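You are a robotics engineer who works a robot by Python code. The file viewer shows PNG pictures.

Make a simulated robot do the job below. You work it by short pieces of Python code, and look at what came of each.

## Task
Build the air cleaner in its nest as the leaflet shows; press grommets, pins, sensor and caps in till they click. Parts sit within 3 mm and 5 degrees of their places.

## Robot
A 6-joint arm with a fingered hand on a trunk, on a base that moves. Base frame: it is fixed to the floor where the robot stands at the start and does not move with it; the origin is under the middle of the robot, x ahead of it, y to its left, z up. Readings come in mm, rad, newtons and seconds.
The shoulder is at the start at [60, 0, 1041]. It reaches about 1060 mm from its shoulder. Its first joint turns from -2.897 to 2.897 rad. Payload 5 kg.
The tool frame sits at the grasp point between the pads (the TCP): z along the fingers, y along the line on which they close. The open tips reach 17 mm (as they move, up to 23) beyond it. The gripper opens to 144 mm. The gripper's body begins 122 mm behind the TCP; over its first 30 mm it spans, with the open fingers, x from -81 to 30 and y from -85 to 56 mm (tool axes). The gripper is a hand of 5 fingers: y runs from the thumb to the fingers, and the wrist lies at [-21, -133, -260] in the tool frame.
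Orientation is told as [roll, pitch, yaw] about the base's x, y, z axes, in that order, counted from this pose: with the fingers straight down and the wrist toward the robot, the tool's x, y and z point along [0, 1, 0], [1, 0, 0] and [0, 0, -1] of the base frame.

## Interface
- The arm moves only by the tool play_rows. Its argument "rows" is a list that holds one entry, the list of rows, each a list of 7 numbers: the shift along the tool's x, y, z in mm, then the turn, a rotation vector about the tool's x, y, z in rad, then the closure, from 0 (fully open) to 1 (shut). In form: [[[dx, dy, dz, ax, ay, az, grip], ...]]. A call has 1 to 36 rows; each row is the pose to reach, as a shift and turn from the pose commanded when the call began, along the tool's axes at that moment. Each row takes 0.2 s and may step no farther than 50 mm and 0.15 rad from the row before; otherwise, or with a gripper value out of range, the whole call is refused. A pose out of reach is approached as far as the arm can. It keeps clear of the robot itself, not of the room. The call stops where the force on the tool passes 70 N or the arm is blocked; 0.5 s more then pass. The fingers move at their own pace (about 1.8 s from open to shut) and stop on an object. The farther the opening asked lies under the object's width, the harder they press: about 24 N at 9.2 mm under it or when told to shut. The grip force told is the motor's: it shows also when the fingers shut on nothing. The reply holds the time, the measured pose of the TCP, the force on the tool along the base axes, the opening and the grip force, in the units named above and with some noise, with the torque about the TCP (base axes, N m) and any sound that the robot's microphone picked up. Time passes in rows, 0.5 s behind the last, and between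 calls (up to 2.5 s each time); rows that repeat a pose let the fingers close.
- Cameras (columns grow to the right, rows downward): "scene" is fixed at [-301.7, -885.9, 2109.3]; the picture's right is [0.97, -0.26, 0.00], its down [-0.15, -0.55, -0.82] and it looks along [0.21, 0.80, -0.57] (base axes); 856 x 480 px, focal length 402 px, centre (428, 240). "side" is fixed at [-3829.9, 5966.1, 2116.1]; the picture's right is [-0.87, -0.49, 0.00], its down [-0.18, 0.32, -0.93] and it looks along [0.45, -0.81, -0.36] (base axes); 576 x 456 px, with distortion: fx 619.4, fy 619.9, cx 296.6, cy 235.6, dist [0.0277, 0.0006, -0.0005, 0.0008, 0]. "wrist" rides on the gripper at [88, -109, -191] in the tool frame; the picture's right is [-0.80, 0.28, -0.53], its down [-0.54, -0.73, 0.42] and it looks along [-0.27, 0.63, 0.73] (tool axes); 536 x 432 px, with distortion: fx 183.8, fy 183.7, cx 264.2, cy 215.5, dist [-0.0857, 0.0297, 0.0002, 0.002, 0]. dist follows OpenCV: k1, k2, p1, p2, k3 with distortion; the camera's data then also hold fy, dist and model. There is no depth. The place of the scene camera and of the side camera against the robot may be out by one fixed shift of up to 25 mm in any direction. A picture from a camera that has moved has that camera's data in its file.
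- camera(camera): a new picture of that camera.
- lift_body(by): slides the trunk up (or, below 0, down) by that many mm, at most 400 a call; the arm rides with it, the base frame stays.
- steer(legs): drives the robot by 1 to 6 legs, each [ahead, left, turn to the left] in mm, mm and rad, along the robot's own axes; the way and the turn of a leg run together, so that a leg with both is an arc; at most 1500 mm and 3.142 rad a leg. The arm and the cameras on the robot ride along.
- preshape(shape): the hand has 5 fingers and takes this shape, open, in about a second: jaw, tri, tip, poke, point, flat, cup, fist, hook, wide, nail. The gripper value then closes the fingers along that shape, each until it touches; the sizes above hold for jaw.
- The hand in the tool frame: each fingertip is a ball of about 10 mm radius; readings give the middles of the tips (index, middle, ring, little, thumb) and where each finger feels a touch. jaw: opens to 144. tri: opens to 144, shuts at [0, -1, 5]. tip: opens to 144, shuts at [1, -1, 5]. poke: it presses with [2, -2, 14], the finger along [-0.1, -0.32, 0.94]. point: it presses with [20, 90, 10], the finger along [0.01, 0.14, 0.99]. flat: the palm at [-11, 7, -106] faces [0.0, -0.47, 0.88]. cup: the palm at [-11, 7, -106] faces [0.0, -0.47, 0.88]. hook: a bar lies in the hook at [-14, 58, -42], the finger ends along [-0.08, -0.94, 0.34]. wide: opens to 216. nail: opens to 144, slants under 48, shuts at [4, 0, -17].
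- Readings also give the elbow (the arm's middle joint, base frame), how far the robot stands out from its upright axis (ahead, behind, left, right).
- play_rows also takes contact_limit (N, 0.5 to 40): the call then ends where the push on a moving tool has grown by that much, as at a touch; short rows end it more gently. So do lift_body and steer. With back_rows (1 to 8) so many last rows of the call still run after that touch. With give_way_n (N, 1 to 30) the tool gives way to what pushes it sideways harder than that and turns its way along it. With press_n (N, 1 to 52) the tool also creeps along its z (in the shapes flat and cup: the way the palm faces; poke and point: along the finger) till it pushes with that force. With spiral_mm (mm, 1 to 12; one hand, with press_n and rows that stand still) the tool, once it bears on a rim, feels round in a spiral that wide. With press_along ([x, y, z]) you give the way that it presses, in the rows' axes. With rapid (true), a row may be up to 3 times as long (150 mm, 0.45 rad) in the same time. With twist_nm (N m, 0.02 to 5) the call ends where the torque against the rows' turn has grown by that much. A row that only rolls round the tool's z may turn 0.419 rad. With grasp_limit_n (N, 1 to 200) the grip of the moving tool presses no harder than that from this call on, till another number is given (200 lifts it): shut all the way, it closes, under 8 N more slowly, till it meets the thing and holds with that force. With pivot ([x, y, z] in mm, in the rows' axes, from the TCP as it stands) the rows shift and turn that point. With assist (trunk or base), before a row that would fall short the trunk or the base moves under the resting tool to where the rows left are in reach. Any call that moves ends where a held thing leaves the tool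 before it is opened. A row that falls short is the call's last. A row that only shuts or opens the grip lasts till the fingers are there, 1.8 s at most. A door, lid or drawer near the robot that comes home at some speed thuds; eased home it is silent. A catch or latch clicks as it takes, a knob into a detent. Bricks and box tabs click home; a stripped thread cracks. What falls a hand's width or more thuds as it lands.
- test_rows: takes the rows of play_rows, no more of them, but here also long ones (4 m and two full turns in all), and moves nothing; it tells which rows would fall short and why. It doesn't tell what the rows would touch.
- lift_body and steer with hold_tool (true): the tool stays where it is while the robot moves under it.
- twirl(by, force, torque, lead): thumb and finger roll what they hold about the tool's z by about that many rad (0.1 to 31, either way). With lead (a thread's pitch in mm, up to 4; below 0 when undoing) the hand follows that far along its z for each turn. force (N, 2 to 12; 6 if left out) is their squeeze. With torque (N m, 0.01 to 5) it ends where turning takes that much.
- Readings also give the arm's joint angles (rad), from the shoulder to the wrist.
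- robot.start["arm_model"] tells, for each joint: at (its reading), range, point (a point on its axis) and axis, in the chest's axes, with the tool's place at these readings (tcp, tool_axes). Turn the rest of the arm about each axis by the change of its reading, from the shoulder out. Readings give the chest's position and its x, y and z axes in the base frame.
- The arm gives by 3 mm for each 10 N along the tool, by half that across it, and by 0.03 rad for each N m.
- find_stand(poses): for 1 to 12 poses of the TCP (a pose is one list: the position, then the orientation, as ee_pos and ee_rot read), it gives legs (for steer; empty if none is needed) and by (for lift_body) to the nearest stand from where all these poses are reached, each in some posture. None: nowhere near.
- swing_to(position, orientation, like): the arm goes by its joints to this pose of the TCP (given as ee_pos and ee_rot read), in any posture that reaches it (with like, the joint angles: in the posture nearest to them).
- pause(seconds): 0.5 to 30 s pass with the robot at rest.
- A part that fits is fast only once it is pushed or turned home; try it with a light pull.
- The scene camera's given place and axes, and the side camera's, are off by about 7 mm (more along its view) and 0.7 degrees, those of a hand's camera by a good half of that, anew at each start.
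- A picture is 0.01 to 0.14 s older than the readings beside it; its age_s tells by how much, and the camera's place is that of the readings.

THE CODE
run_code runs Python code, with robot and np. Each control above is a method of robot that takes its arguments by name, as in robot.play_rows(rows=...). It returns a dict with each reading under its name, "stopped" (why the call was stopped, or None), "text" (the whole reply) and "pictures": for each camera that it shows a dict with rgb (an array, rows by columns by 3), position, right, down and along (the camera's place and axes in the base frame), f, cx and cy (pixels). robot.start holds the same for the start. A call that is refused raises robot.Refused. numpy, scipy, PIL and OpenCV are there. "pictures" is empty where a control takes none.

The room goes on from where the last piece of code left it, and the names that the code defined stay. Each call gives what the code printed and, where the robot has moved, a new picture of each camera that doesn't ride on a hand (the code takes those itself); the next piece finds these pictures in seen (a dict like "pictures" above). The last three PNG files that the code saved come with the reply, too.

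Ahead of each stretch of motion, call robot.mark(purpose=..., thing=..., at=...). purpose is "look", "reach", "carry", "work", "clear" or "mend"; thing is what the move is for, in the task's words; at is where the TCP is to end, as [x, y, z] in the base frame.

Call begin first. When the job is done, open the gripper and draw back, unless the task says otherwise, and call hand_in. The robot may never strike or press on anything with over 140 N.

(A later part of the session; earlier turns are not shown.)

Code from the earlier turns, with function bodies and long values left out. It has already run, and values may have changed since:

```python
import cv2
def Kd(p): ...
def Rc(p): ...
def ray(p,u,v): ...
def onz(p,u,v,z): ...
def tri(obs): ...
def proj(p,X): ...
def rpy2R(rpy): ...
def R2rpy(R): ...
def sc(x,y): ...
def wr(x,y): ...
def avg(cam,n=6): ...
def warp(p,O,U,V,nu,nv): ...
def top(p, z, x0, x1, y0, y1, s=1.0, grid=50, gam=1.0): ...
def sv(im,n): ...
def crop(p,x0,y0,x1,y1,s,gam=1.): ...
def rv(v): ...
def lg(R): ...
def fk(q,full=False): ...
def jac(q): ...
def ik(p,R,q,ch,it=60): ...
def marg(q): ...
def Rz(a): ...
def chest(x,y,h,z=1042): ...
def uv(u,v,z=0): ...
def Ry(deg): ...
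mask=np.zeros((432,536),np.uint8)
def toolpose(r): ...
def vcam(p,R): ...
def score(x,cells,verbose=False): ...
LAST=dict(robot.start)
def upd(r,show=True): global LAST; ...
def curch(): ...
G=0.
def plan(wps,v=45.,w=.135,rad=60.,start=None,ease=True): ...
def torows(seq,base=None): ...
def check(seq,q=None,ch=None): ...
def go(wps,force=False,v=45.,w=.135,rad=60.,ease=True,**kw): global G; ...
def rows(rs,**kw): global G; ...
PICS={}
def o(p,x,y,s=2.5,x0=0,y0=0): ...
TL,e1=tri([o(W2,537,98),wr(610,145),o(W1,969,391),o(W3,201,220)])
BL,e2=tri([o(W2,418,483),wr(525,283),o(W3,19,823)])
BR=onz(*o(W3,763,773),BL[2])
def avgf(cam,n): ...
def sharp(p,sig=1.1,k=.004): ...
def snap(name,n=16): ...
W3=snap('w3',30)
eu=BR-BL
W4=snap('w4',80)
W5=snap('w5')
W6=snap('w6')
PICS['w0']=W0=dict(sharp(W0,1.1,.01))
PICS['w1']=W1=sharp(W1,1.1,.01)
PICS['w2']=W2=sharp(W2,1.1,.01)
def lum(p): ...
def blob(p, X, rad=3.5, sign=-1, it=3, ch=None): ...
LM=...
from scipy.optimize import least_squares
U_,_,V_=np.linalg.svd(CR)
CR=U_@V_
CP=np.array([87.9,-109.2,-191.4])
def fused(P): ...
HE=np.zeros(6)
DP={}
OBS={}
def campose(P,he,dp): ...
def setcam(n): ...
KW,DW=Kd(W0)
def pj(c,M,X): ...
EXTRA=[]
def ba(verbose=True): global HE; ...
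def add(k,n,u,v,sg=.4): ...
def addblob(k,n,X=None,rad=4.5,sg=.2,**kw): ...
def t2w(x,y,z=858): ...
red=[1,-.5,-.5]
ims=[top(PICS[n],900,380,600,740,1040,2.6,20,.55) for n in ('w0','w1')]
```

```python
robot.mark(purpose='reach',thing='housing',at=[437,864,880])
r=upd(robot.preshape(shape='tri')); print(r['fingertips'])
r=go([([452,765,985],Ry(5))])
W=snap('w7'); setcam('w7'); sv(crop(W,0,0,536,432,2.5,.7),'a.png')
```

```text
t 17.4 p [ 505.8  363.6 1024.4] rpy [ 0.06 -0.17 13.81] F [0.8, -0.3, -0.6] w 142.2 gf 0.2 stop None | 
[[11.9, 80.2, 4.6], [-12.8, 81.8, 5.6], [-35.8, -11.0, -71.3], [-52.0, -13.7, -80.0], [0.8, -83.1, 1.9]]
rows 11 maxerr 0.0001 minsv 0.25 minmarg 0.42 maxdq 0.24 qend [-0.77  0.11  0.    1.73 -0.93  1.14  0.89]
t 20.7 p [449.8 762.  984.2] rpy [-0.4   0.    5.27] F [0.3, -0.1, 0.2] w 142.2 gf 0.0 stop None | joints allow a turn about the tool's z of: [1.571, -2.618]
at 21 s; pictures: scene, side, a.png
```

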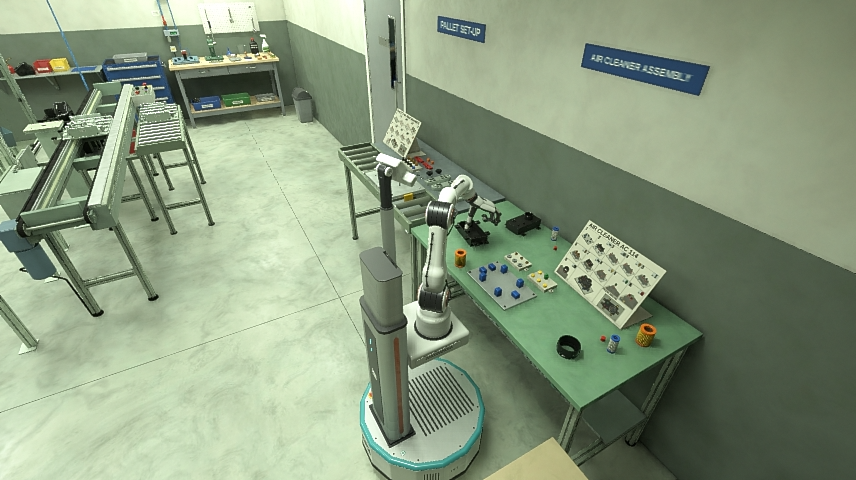

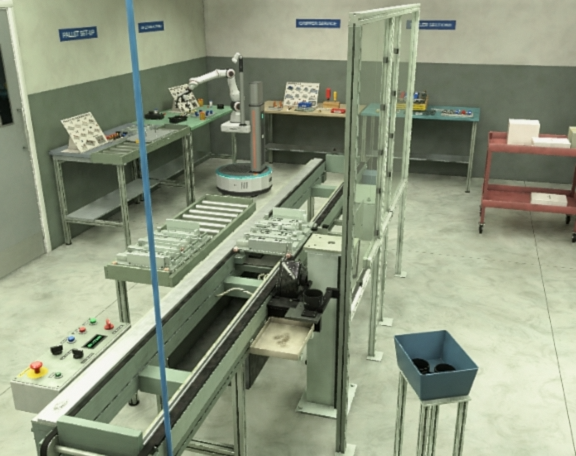

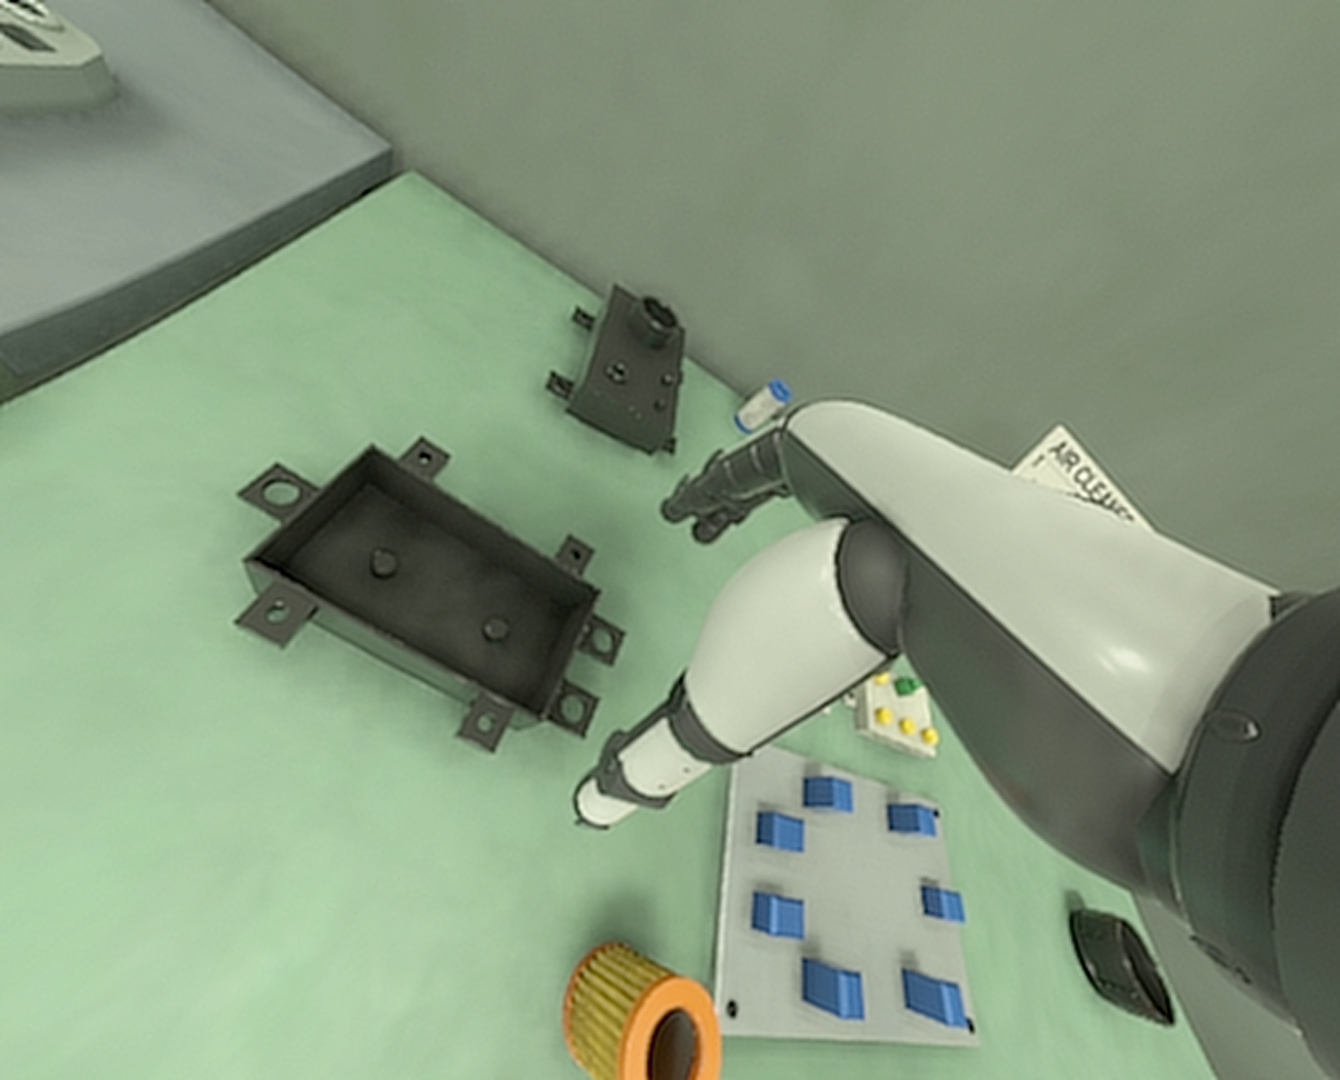

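```python
for k in ('nFL','nFR'): print(addblob(k,'w7',rad=5.5,sg=.3))
add('TL','w7',*o(W,1061,425)[1:],.7)
ba(False)
sv(top(PICS['w7'],897,345,530,720,1000,5.5,20,.55),'a.png')
sv(np.hstack([crop(PICS['w7'],290,290,400,425,8,.8)]),'b.png')
```

```text
(array([316.89, 554.13, 862.41]), np.float32(153.66667))
(array([378.32, 286.23, 862.  ]), np.float32(153.66667))
HE [ 0.58 -4.99 -0.59  3.61 -1.4   9.08] sd [1.86 1.52 1.86 2.17 2.22 1.35] cost 8.2 nobs 51
at 21 s; pictures: a.png, b.png
```

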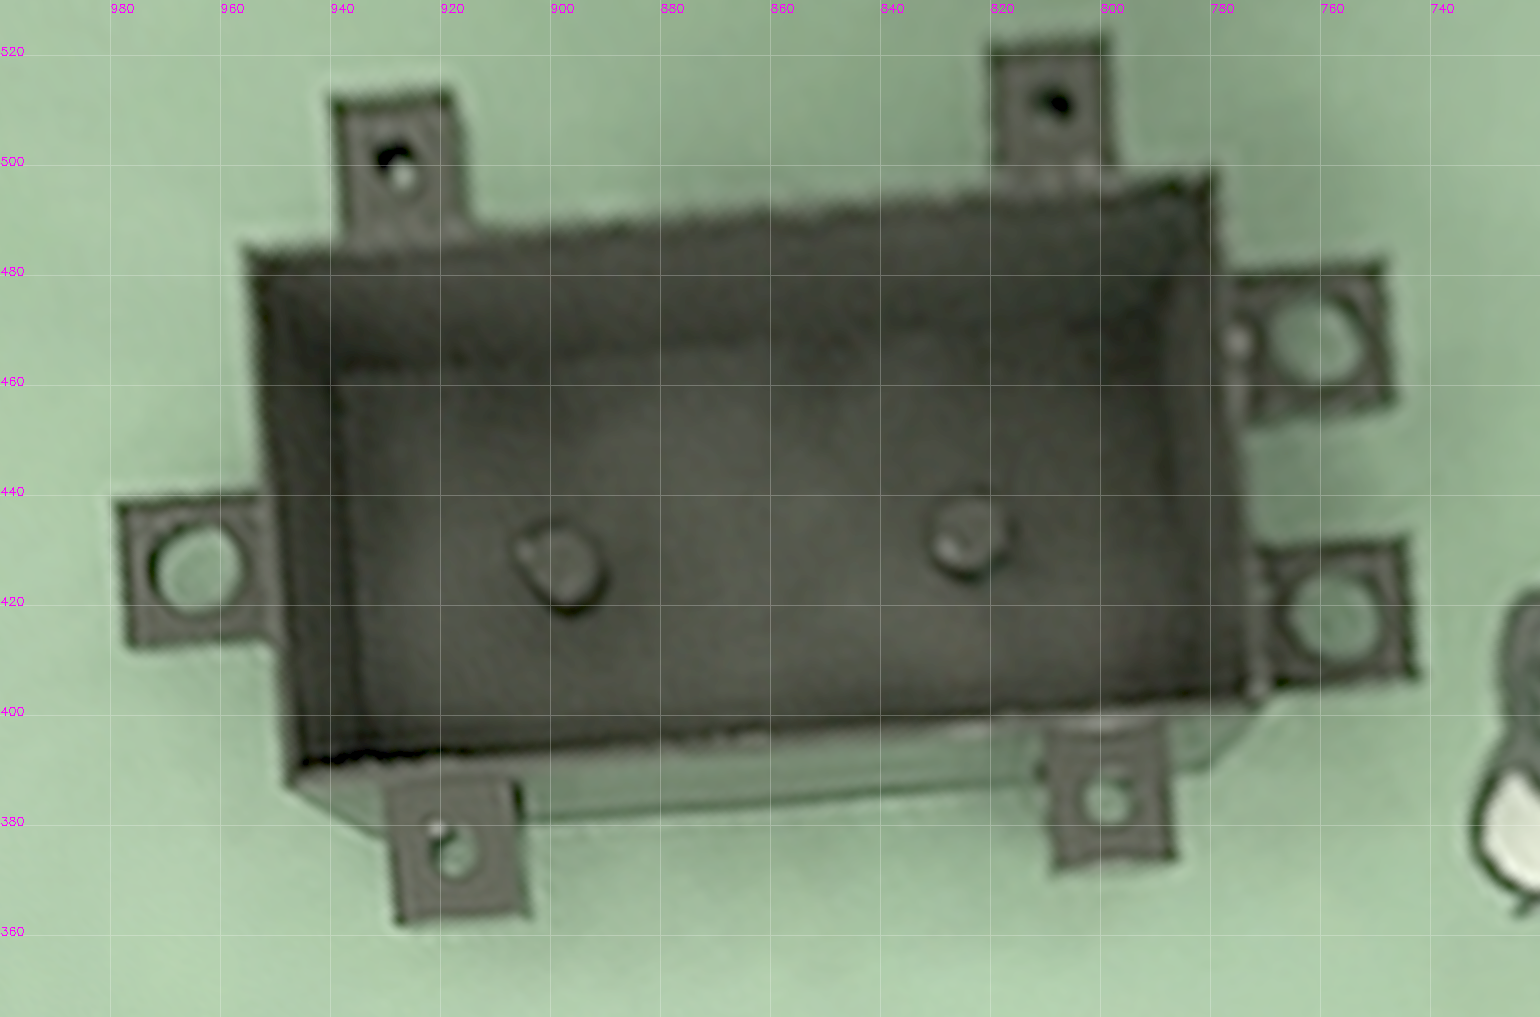

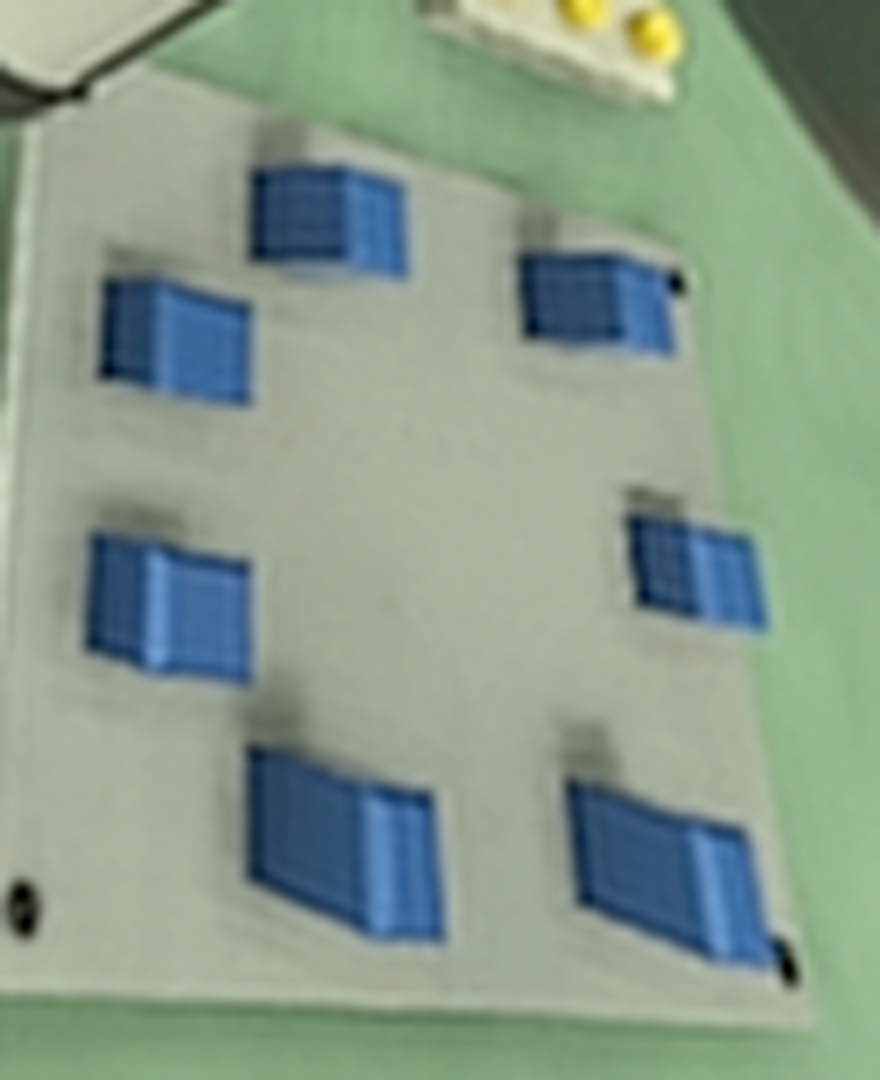

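```python
def here():
    # best estimate of the TCP pose now: from the latest picture if it was taken here
    P=list(PICS.values())[-1]
    if P['state']['time_s']==LAST['time_s'] and 'tcp' in P: return P['tcp'],P['R']
    return toolpose(LAST)
def go(wps,force=False,v=45.,w=.135,rad=60.,ease=True,tail=(),**kw):
    global G
    base=here(); seq=plan(wps,v,w,rad,start=base,ease=ease); ok,_=check(seq)
    if not ok and not force: raise RuntimeError('path not ok')
    seq+=[(seq[-1][0],seq[-1][1],g) for g in tail]
    for i in range(0,len(seq),36):
        part=seq[i:i+36]; r=upd(robot.play_rows(rows=[torows(part,base)],**kw)); G=part[-1][2]; base=part[-1][:2]
        if r['stopped']: break
    return r
def snap(name,n=16):
    q=avgf('wrist',n); q['state']={k:v for k,v in LAST.items() if k not in('pictures','text')}; q=sharp(q); PICS.pop(name,None); PICS[name]=q; setcam(name); return q
r=go([([443,863,960],Ry(4.7),0.05),([443,863,882],Ry(4.7),0.1)],rad=45)
W=snap('w8'); sv(crop(W,100,120,400,400,4,.6),'a.png'); print(r['fingertips'])
```

```text
rows 6 maxerr 0.0000 minsv 0.33 minmarg 0.86 maxdq 0.09 qend [-0.87  0.41  0.    1.59 -1.    1.06  1.14]
t 22.4 p [442.5 863.2 880.9] rpy [0.23 0.63 4.93] F [-4.3, 1.0, 1.3] w 130.9 gf 0.0 stop None | touch: [-, [-13.8, 70.9, -7.3], -, -, [3.3, -61.5, -17.4]] / joints allow a turn about the tool's z of: [1.396, -0.698]
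[[11.8, 71.1, 6.0], [-12.0, 73.4, 6.1], [-35.1, -10.2, -82.5], [-51.6, -11.2, -91.1], [0.6, -74.0, 5.2]]
at 22 s; pictures: scene, side, a.png
```

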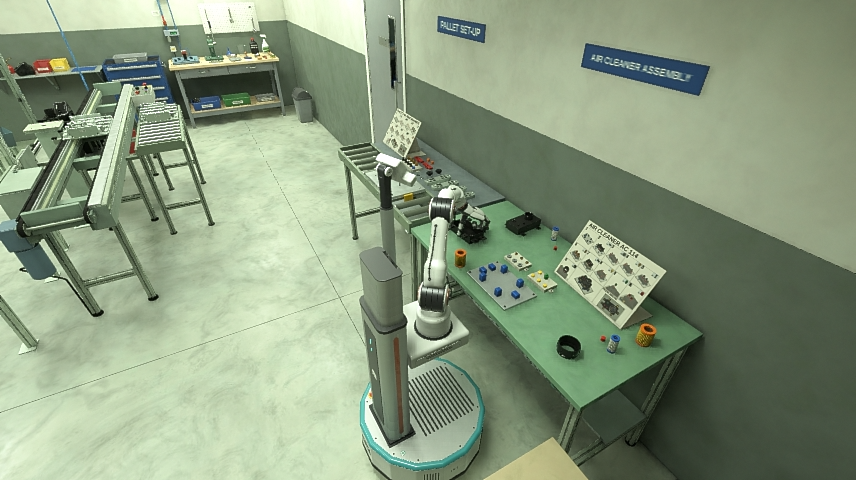

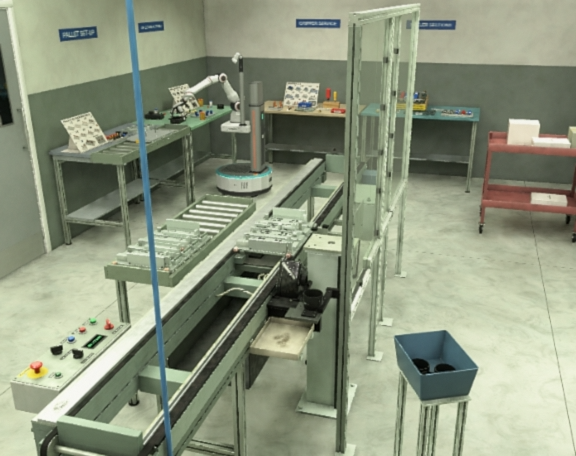

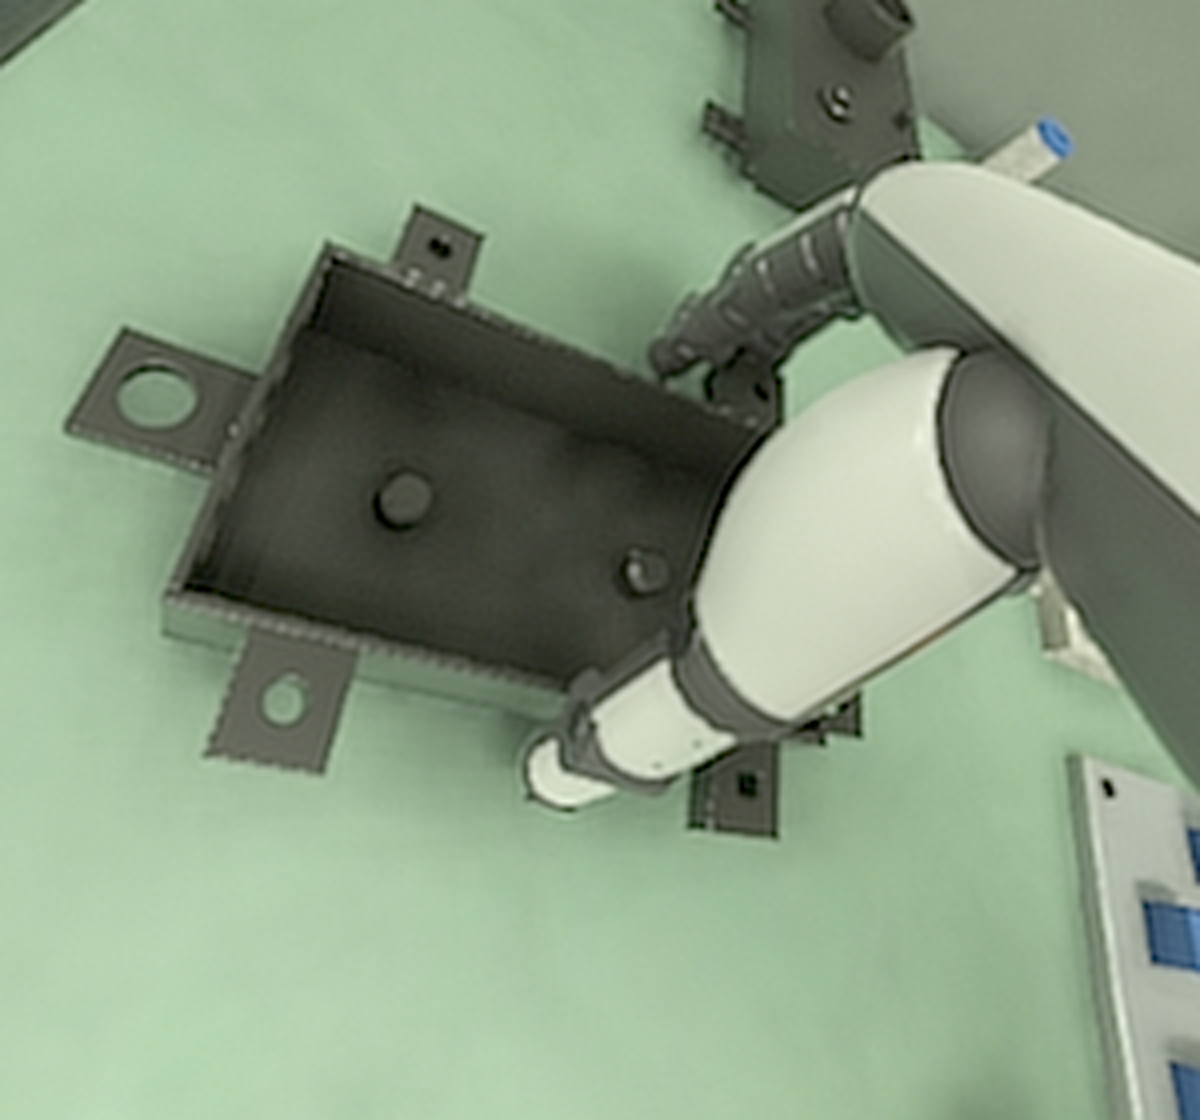

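```python
print(LAST['text']); print(W['tcp'])
im=top(W,897,345,530,720,1000,5.5,20,.55)
sv(im,'a.png')
im=crop(W,190,170,330,350,7,.6)
for t in LAST['fingertips']:
    u=proj(W,W['tcp']+W['R']@np.array(t))[0]; cv2.circle(im,(int((u[0]+.5-190)*7),int((u[1]+.5-170)*7)),int(7*184*10/np.linalg.norm(np.array(t)-CP)),(255,0,0),1)
for t in ([-13.8, 70.9, -7.3],[3.3, -61.5, -17.4]):
    u=proj(W,W['tcp']+W['R']@np.array(t))[0]; cv2.circle(im,(int((u[0]+.5-190)*7),int((u[1]+.5-170)*7)),4,(0,0,255),-1)
sv(im,'b.png')
```

```text
time_s: 22.4
ee_pos: [442.5, 863.2, 880.9]
ee_rot: [0.004, 0.011, 0.086]
wrist_force: [-4.3, 1.0, 1.3]
ft_torque: [-0.03, 0.14, 0.11]
width: 130.9
gripper_force: 0.0
shape: tri
fingertips: [[11.8, 71.1, 6.0], [-12.0, 73.4, 6.1], [-35.1, -10.2, -82.5], [-51.6, -11.2, -91.1], [0.6, -74.0, 5.2]]
touch: [-, [-13.8, 70.9, -7.3], -, -, [3.3, -61.5, -17.4]]
joint angles: [-0.866, 0.408, 0.0, 1.593, -0.983, 1.058, 1.121]
elbow: [140.1, 480.2, 1281.7]
joints allow a turn about the tool's z of: [1.396, -0.698]
trunk travel left (down, up): [-380.0, 210.0]
robot x, y, heading: [4.2, 305.1, 0.245]
stands out: [664.0, 319.0, 558.0, 319.0]
chest position: [4.3, 308.9, 971.8]
chest axes: [[0.9706, 0.2407, -0.0005], [-0.2407, 0.9706, -0.0018], [0.0001, 0.0018, 1.0]]
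[442.8  863.57 882.19]
at 22 s; pictures: a.png, b.png
```

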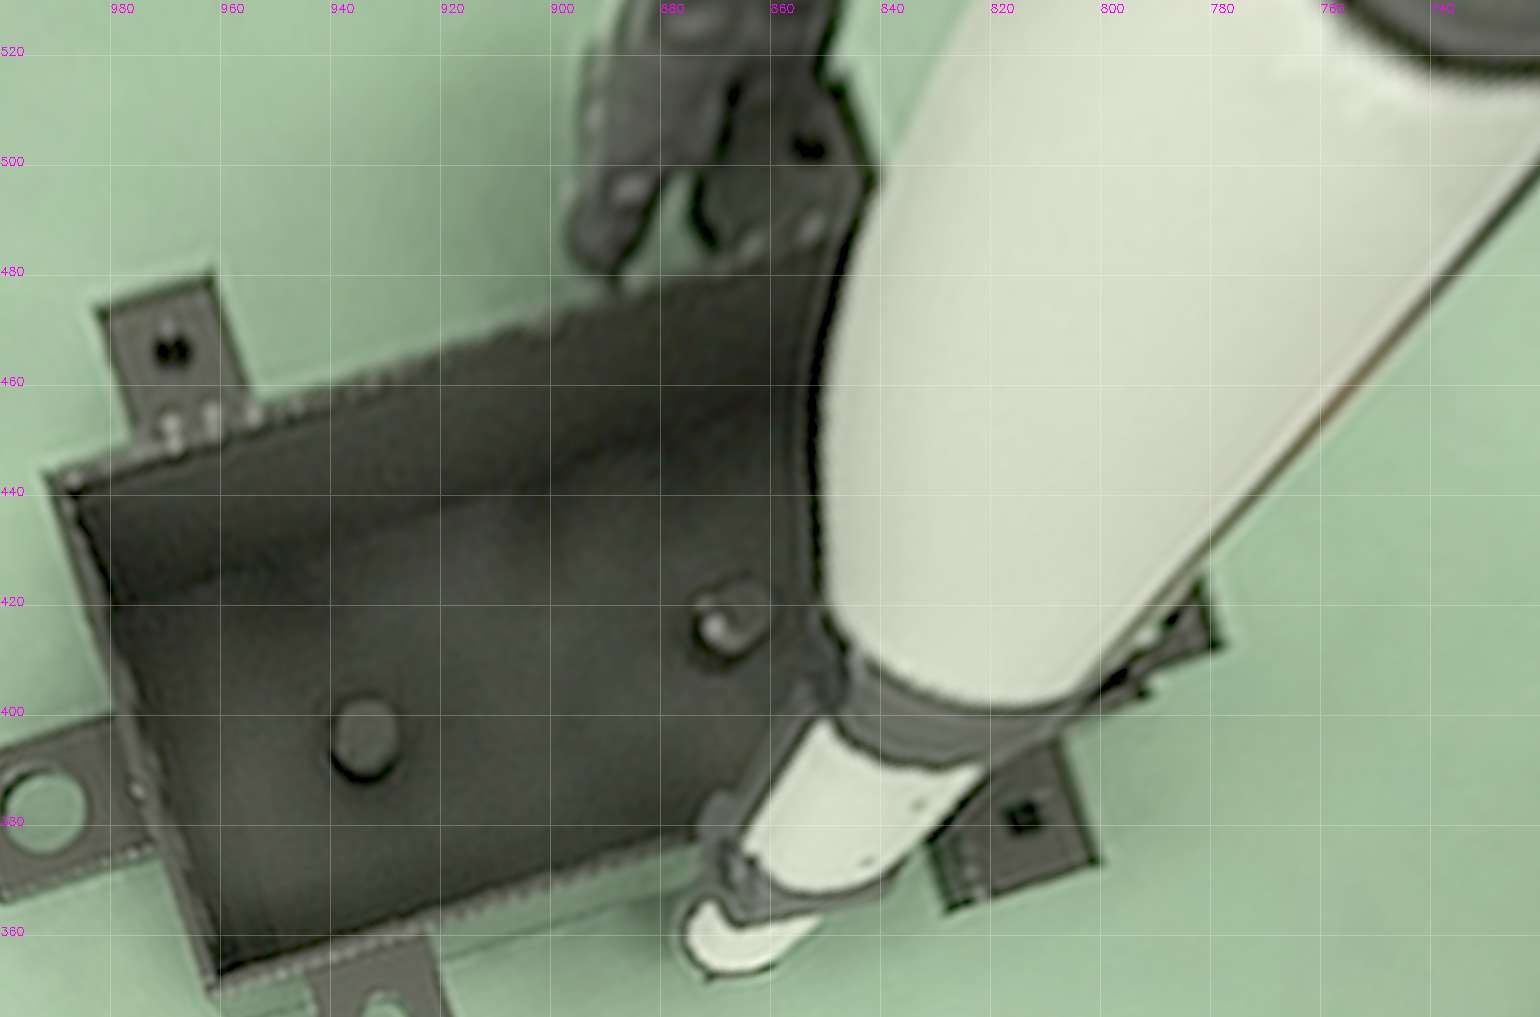

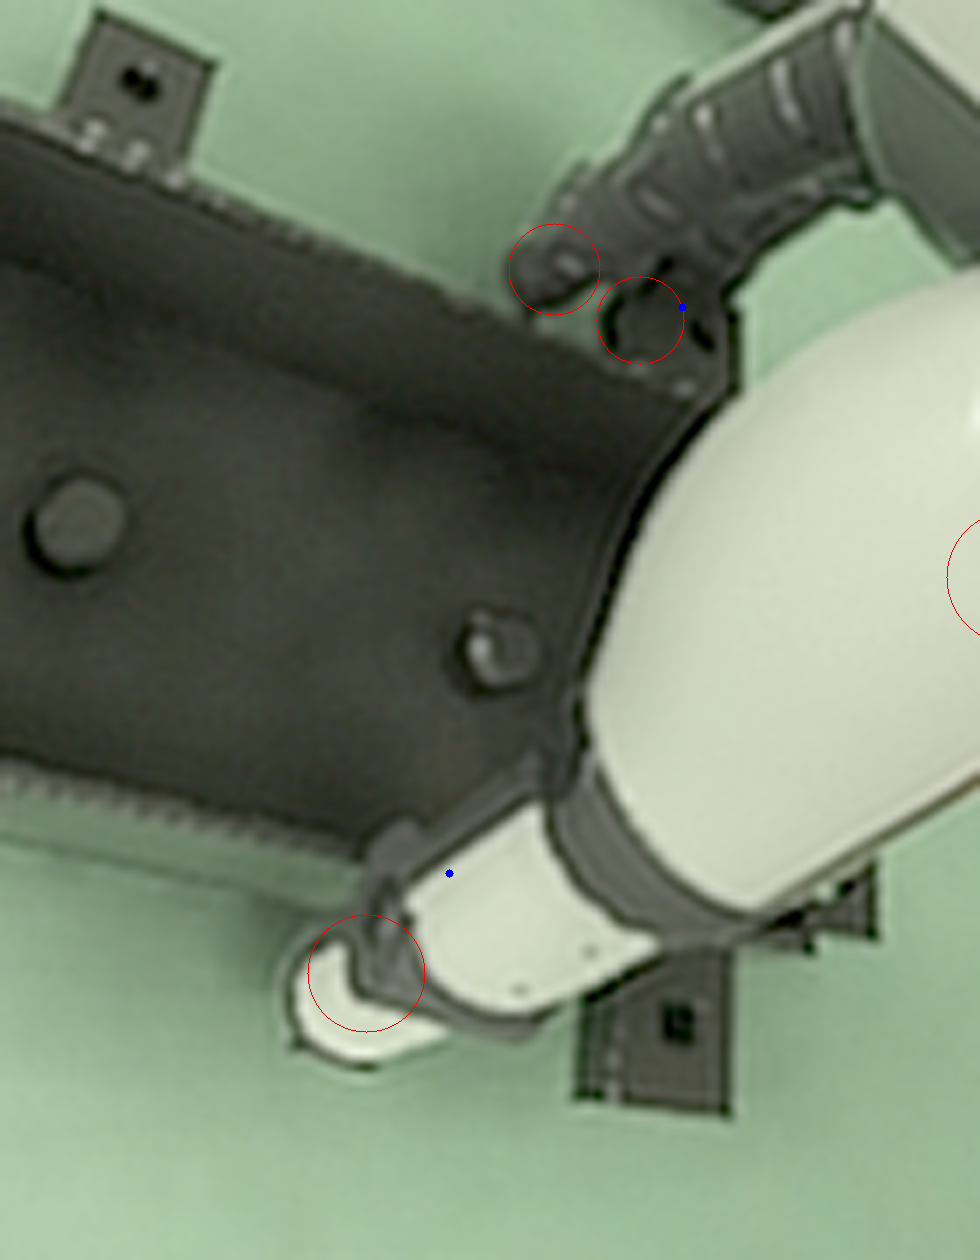

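```python
G_=G; G=0
seq=plan([([443,863,960],Ry(4.7),0.05),([443,863,882],Ry(4.7),0.1)],45,.135,45,start=(PICS['w7']['tcp'],PICS['w7']['R']))
G=G_
for s,rw in zip(seq,torows(seq,(PICS['w7']['tcp'],PICS['w7']['R']))): print(s[0],s[2],np.array(rw))
```

```text
[448.24 779.89 980.31] 0.009076849596077118 [18.49  0.54  4.4   0.    0.    0.    0.01]
[445.91 816.76 971.3 ] 0.027230548788231303 [55.46  1.63 13.21  0.    0.    0.01  0.03]
[443.8  850.36 954.77] 0.048360734137533334 [89.21  2.62 29.55  0.    0.01  0.01  0.05]
[443.   863.   920.02] 0.075625496057003 [102.06   2.98  64.23   0.     0.01   0.01   0.08]
[443.   863.   894.67] 0.09187516535233436 [102.2    2.97  89.58   0.     0.01   0.01   0.09]
[443. 863. 882.] 0.1 [102.27   2.96 102.25   0.     0.01   0.01   0.1 ]
at 22 s; pictures: none, as the robot has not moved
```

```python
hc=np.array([423.5,891.3,882]); hy=np.radians(17.8); hb=np.array([np.cos(hy),np.sin(hy),0]); ha=np.array([-np.sin(hy),np.cos(hy),0])
robot.mark(purpose='mend',thing='housing',at=hc.tolist())
p,R=here()
r=go([(p+hb*1,R,0.0),(hc-18*ha+10*hb,Ry(13),0.0),(hc,Ry(17.8),0.0)],v=12,w=.06,rad=8)
W=snap('w9'); print(W['tcp']); sv(top(W,898,330,530,760,1020,5.5,20,.55),'a.png')
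```

```text
rows 7 maxerr 0.0001 minsv 0.31 minmarg 0.95 maxdq 0.04 qend [-0.89  0.4   0.    1.61 -0.92  0.91  0.99]
t 24.7 p [424.2 892.8 882.3] rpy [-0.06 -0.23 17.59] F [0.3, 0.3, 1.1] w 143.0 gf 0.1 stop None | joints allow a turn about the tool's z of: [1.396, -0.524]
[423.97 892.21 881.64]
at 25 s; pictures: scene, side, a.png
```

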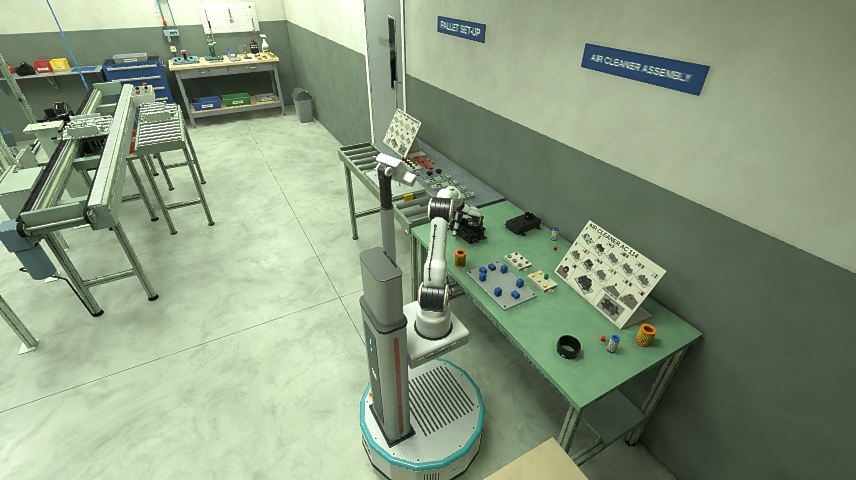

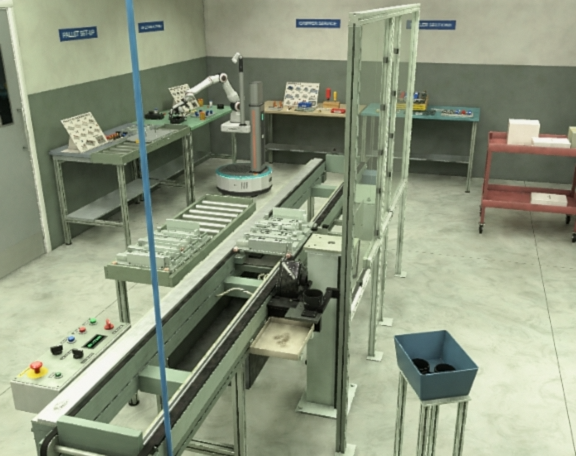

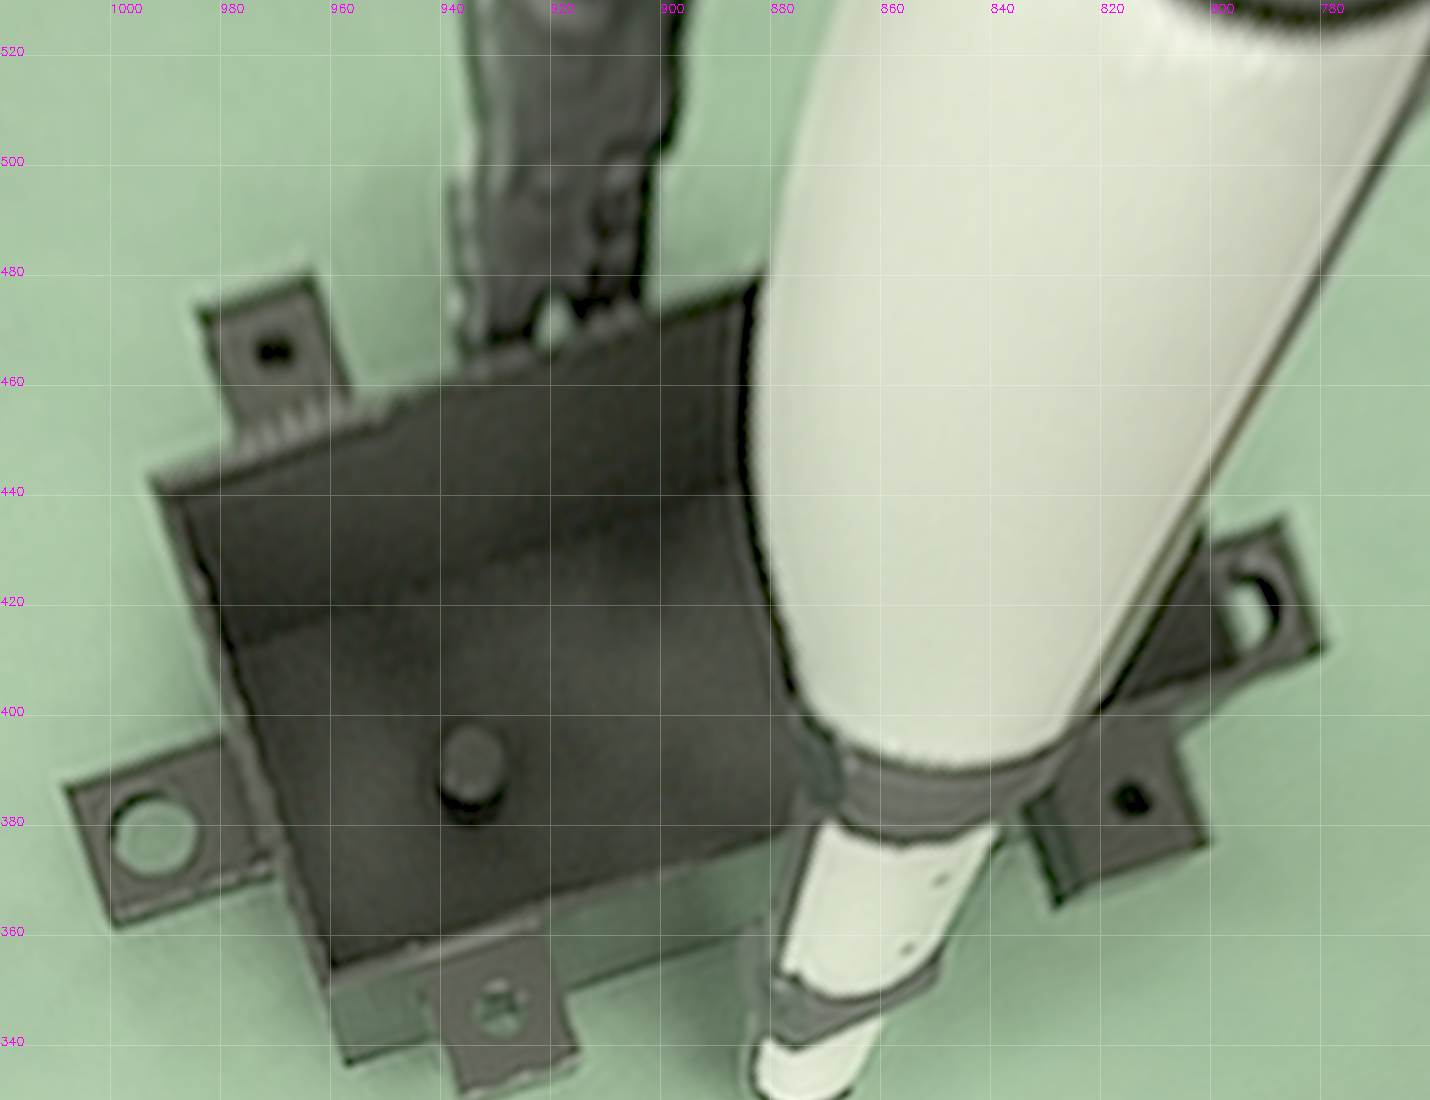

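```python
robot.mark(purpose='reach',thing='housing',at=hc.tolist())
r=rows([[0,.8,0,0,0,-.012,.2],[0,.8,0,0,0,-.012,.5]]); print(r['fingertips'])
```

```text
t 26.3 p [425.2 891.5 880.6] rpy [-0.06 -0.11 17.88] F [-0.5, 0.1, -0.1] w 93.8 gf 23.9 stop None | touch: [[12.2, 49.6, 6.5], [-11.7, 49.7, 6.0], -, -, [0.0, -50.6, 3.6]] / joints allow a turn about the tool's z of: [1.396, -0.524]
[[12.3, 56.1, 6.2], [-12.1, 57.3, 5.8], [-35.1, -10.0, -86.1], [-50.9, -10.3, -95.3], [-0.2, -58.0, 3.8]]
at 26 s; pictures: scene, side
```

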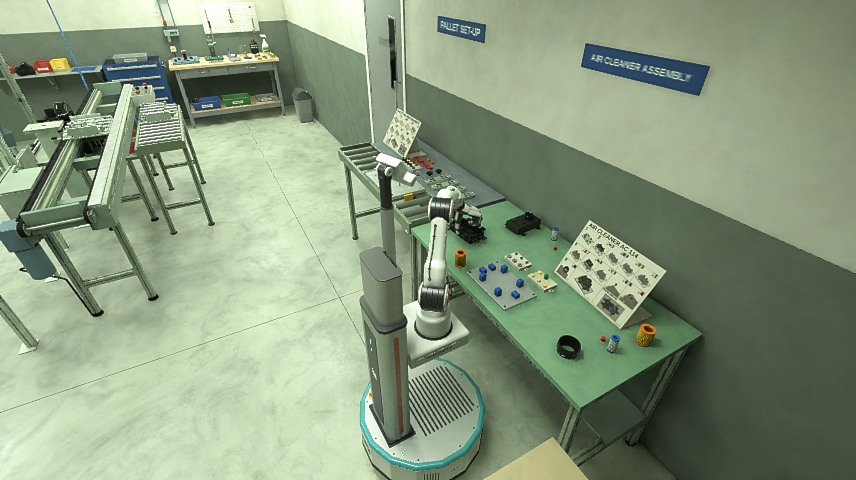

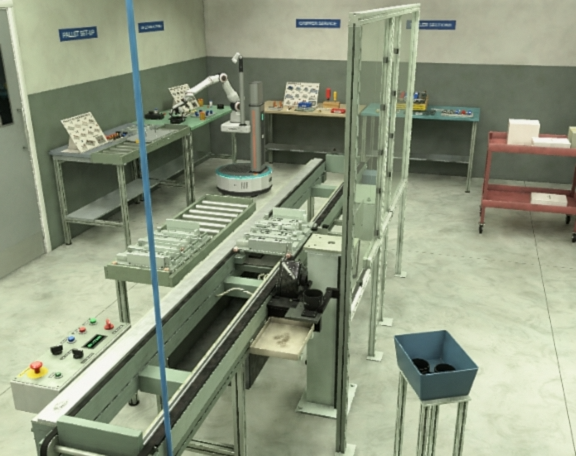

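```python
Wg=snap('w10'); print(Wg['tcp'])
NC=np.mean([LM[k] for k in ('nBL','nBR','nFL','nFR')],0); print(NC)
robot.mark(purpose='carry',thing='housing',at=[428,439,890])
p,R=here()
r=go([(p+[0,0,60],R),([430,820,1010],Ry(0)),([450,620,1010],Ry(-80)),([NC[0],NC[1],985],Ry(-160)),([NC[0],NC[1],955],Ry(-167))],rad=50)
print(r['ft_torque'],r['fingertips'])
W=snap('w11'); print(W['tcp']); sv(crop(W,0,0,536,432,2.5,.7),'a.png')
```

```text
[424.54 891.95 880.93]
[427.99 439.12 861.76]
rows 27 maxerr 0.0000 minsv 0.21 minmarg 0.26 maxdq 0.15 qend [-0.09  0.22  0.    1.67 -0.86  2.42  2.32]
t 32.2 p [433.6 441.2 955.3] rpy [  -0.11    0.11 -166.73] F [0.4, 0.5, -2.5] w 93.4 gf 24.1 stop None | touch: [[12.2, 50.0, 6.0], [-12.5, 50.4, 5.5], -, -, [1.3, -50.1, 3.6]] / joints allow a turn about the tool's z of: [0.698, -2.793]
[-0.04, 0.02, 0.01] [[12.3, 56.1, 6.2], [-13.0, 57.4, 5.4], [-35.1, -6.0, -92.5], [-53.2, -7.6, -99.9], [0.7, -57.9, 3.4]]
[432.58 441.02 955.6 ]
at 32 s; pictures: scene, side, a.png
```

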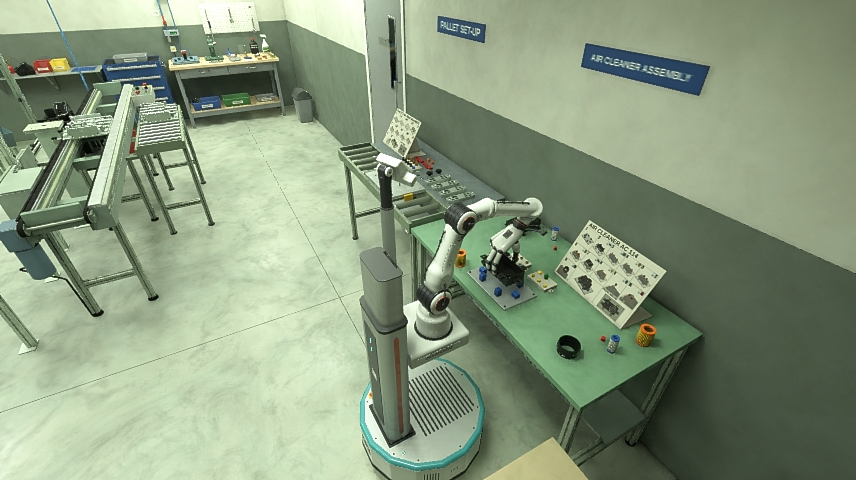

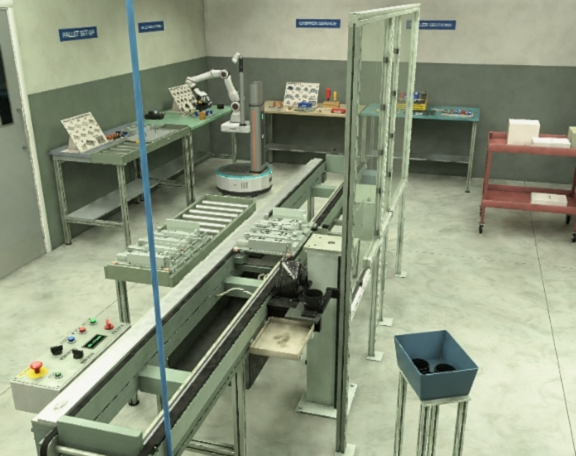

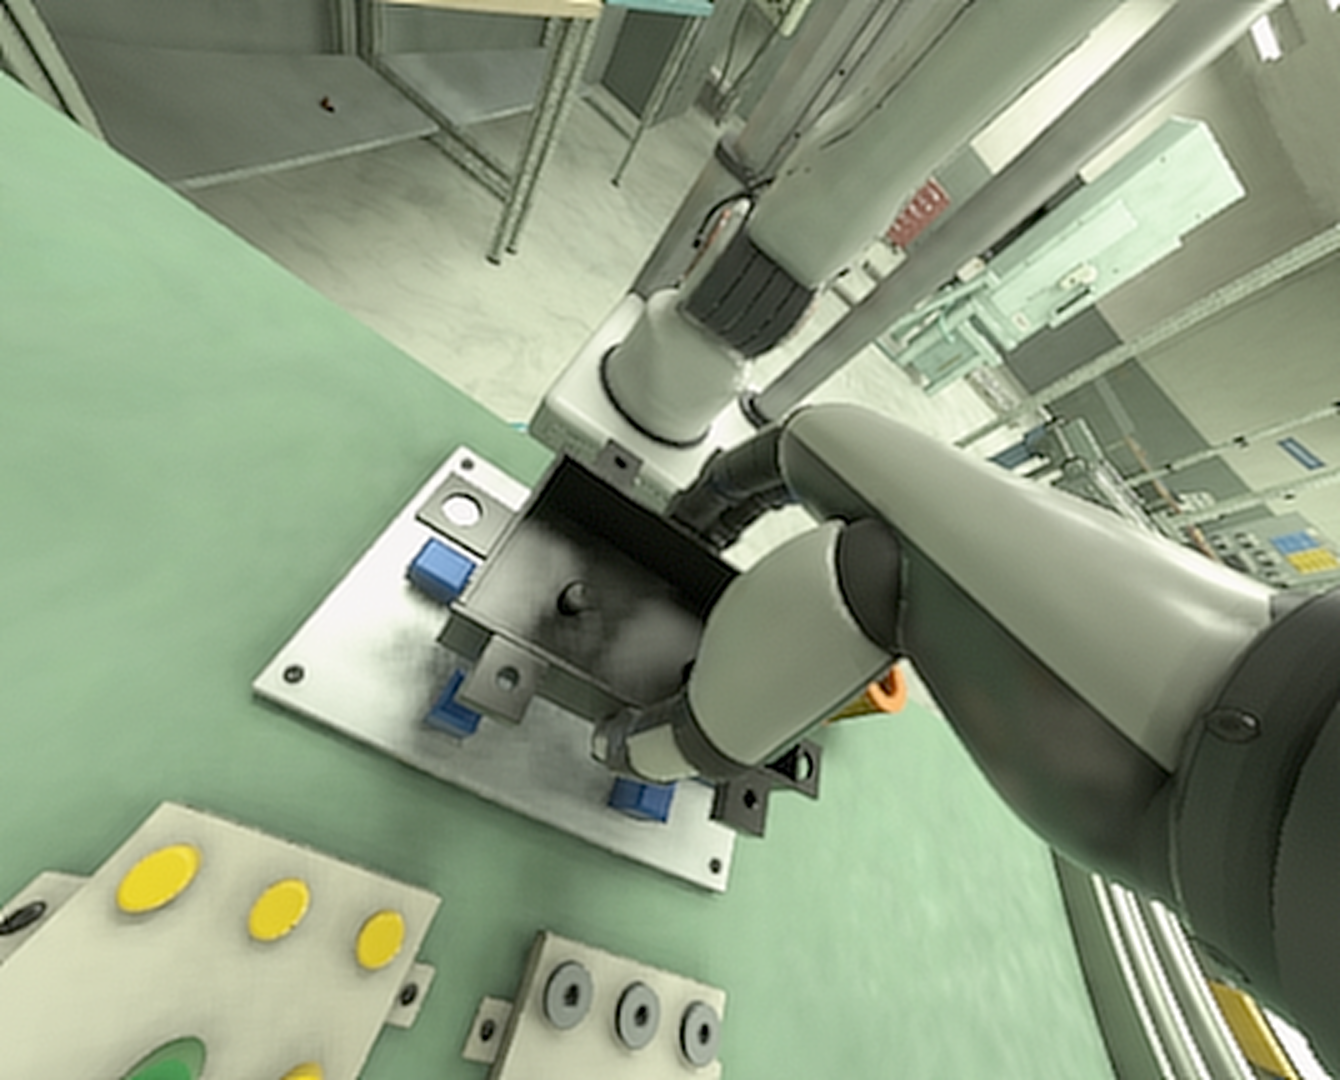

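```python
for k,x,y in [('nFR',467,464),('nBR',293,674),('nBL',715,866),('t2L',409,995),('t1R',487,1031),('g3',571,994),('g2',640,1015),('g1',704,1033)]:
    print(k,addblob(k,'w11',onz(*o(W,x,y),LM[k][2]),rad=5 if k[0]=='n' else 4.2,sg=.25 if k[0]!='g' else .6))
ba()
NC=np.mean([LM[k] for k in ('nBL','nBR','nFL','nFR')],0); d=LM['nBL']-LM['nBR']+LM['nFL']-LM['nFR']; NY=np.degrees(np.arctan2(-d[0],d[1])); print(NC,NY,W['tcp'],np.degrees(R2rpy(W['R'])))
def toolcam(P):
    q=dict(P); q['position']=CP+HE[:3]; q['right'],q['down'],q['along']=(rv(HE[3:]*1e-3)@CR).T; return q
def ttop(P,z,x0,x1,y0,y1,s=5,grid=10,gam=.6):
    # tool frame: up = +y, left = +x ; labels are (y rows, x columns)
    q=toolcam(P); F=np.array([[0,1,0],[1,0,0],[0,0,-1.]])
    q['position']=F@q['position']
    for k in('right','down','along'): q[k]=F@q[k]
    return top(q,-z,y0,y1,x0,x1,s,grid,gam)
sv(ttop(W,-17,-130,130,-90,90,5.5,10),'a.png'); sv(ttop(Wg,-17,-130,130,-90,90,5.5,10),'b.png')
```

```text
nFR (array([382.46, 286.24, 862.12]), np.float32(225.33333))
nBR (array([542.41, 323.58, 860.59]), np.float32(210.66667))
nBL (array([480.04, 591.75, 861.9 ]), np.float32(215.0))
t2L (array([608.64, 467.37, 851.98]), np.float32(142.33333))
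t1R (array([603.1 , 510.46, 852.22]), np.float32(97.0))
g3 (array([574.65, 531.52, 873.07]), np.float32(108.666664))
g2 (array([564.98, 572.93, 872.92]), np.float32(130.33333))
g1 (array([555.39, 612.88, 874.53]), np.float32(145.66667))
HE [ 0.12 -3.91  0.18  1.95 -1.04  9.29] sd [0.68 0.7  1.68 1.61 1.6  1.35] cost 10.6 nobs 59
  BL [724.72 454.18 852.49] [2.15 1.7  3.61] 3
  BR [789.9   37.38 853.88] [2.63 1.57 3.68] 2
  TL [ 873.88  478.29 1114.2 ] [1.91 1.16 1.73] 5
  TR [ 938.22   61.66 1116.22] [4.64 1.53 1.78] 2
  capL [829.69 626.49 859.07] [3.08 1.94 3.03] 3
  capR [687.25  11.86 859.46] [1.23 1.05 2.31] 3
  g1 [553.85 612.   874.17] [0.78 1.09 2.36] 3
  g2 [563.41 571.14 873.73] [0.62 0.88 2.15] 4
  g3 [572.88 530.29 873.76] [0.64 0.75 2.15] 4
  nBL [478.77 591.08 861.75] [0.49 0.77 2.01] 4
  nBR [540.72 323.85 860.87] [0.49 0.47 2.06] 5
  nFL [318.89 554.08 861.66] [0.55 0.55 1.83] 3
  nFR [380.45 286.47 861.06] [0.51 0.53 1.88] 5
  t1L [570.36 643.48 853.16] [3.35 3.86 6.84] 2
  t1R [601.09 508.9  853.69] [0.62 0.68 2.12] 4
  t2L [606.6  466.55 852.83] [0.63 0.58 2.14] 4
  t2R [635.58 332.71 856.33] [1.77 0.67 3.36] 3
[429.71 438.87 861.34] 13.002275325130725 [432.47 441.   955.19] [  -0.1     0.08 -166.74]
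at 32 s; pictures: a.png, b.png
```

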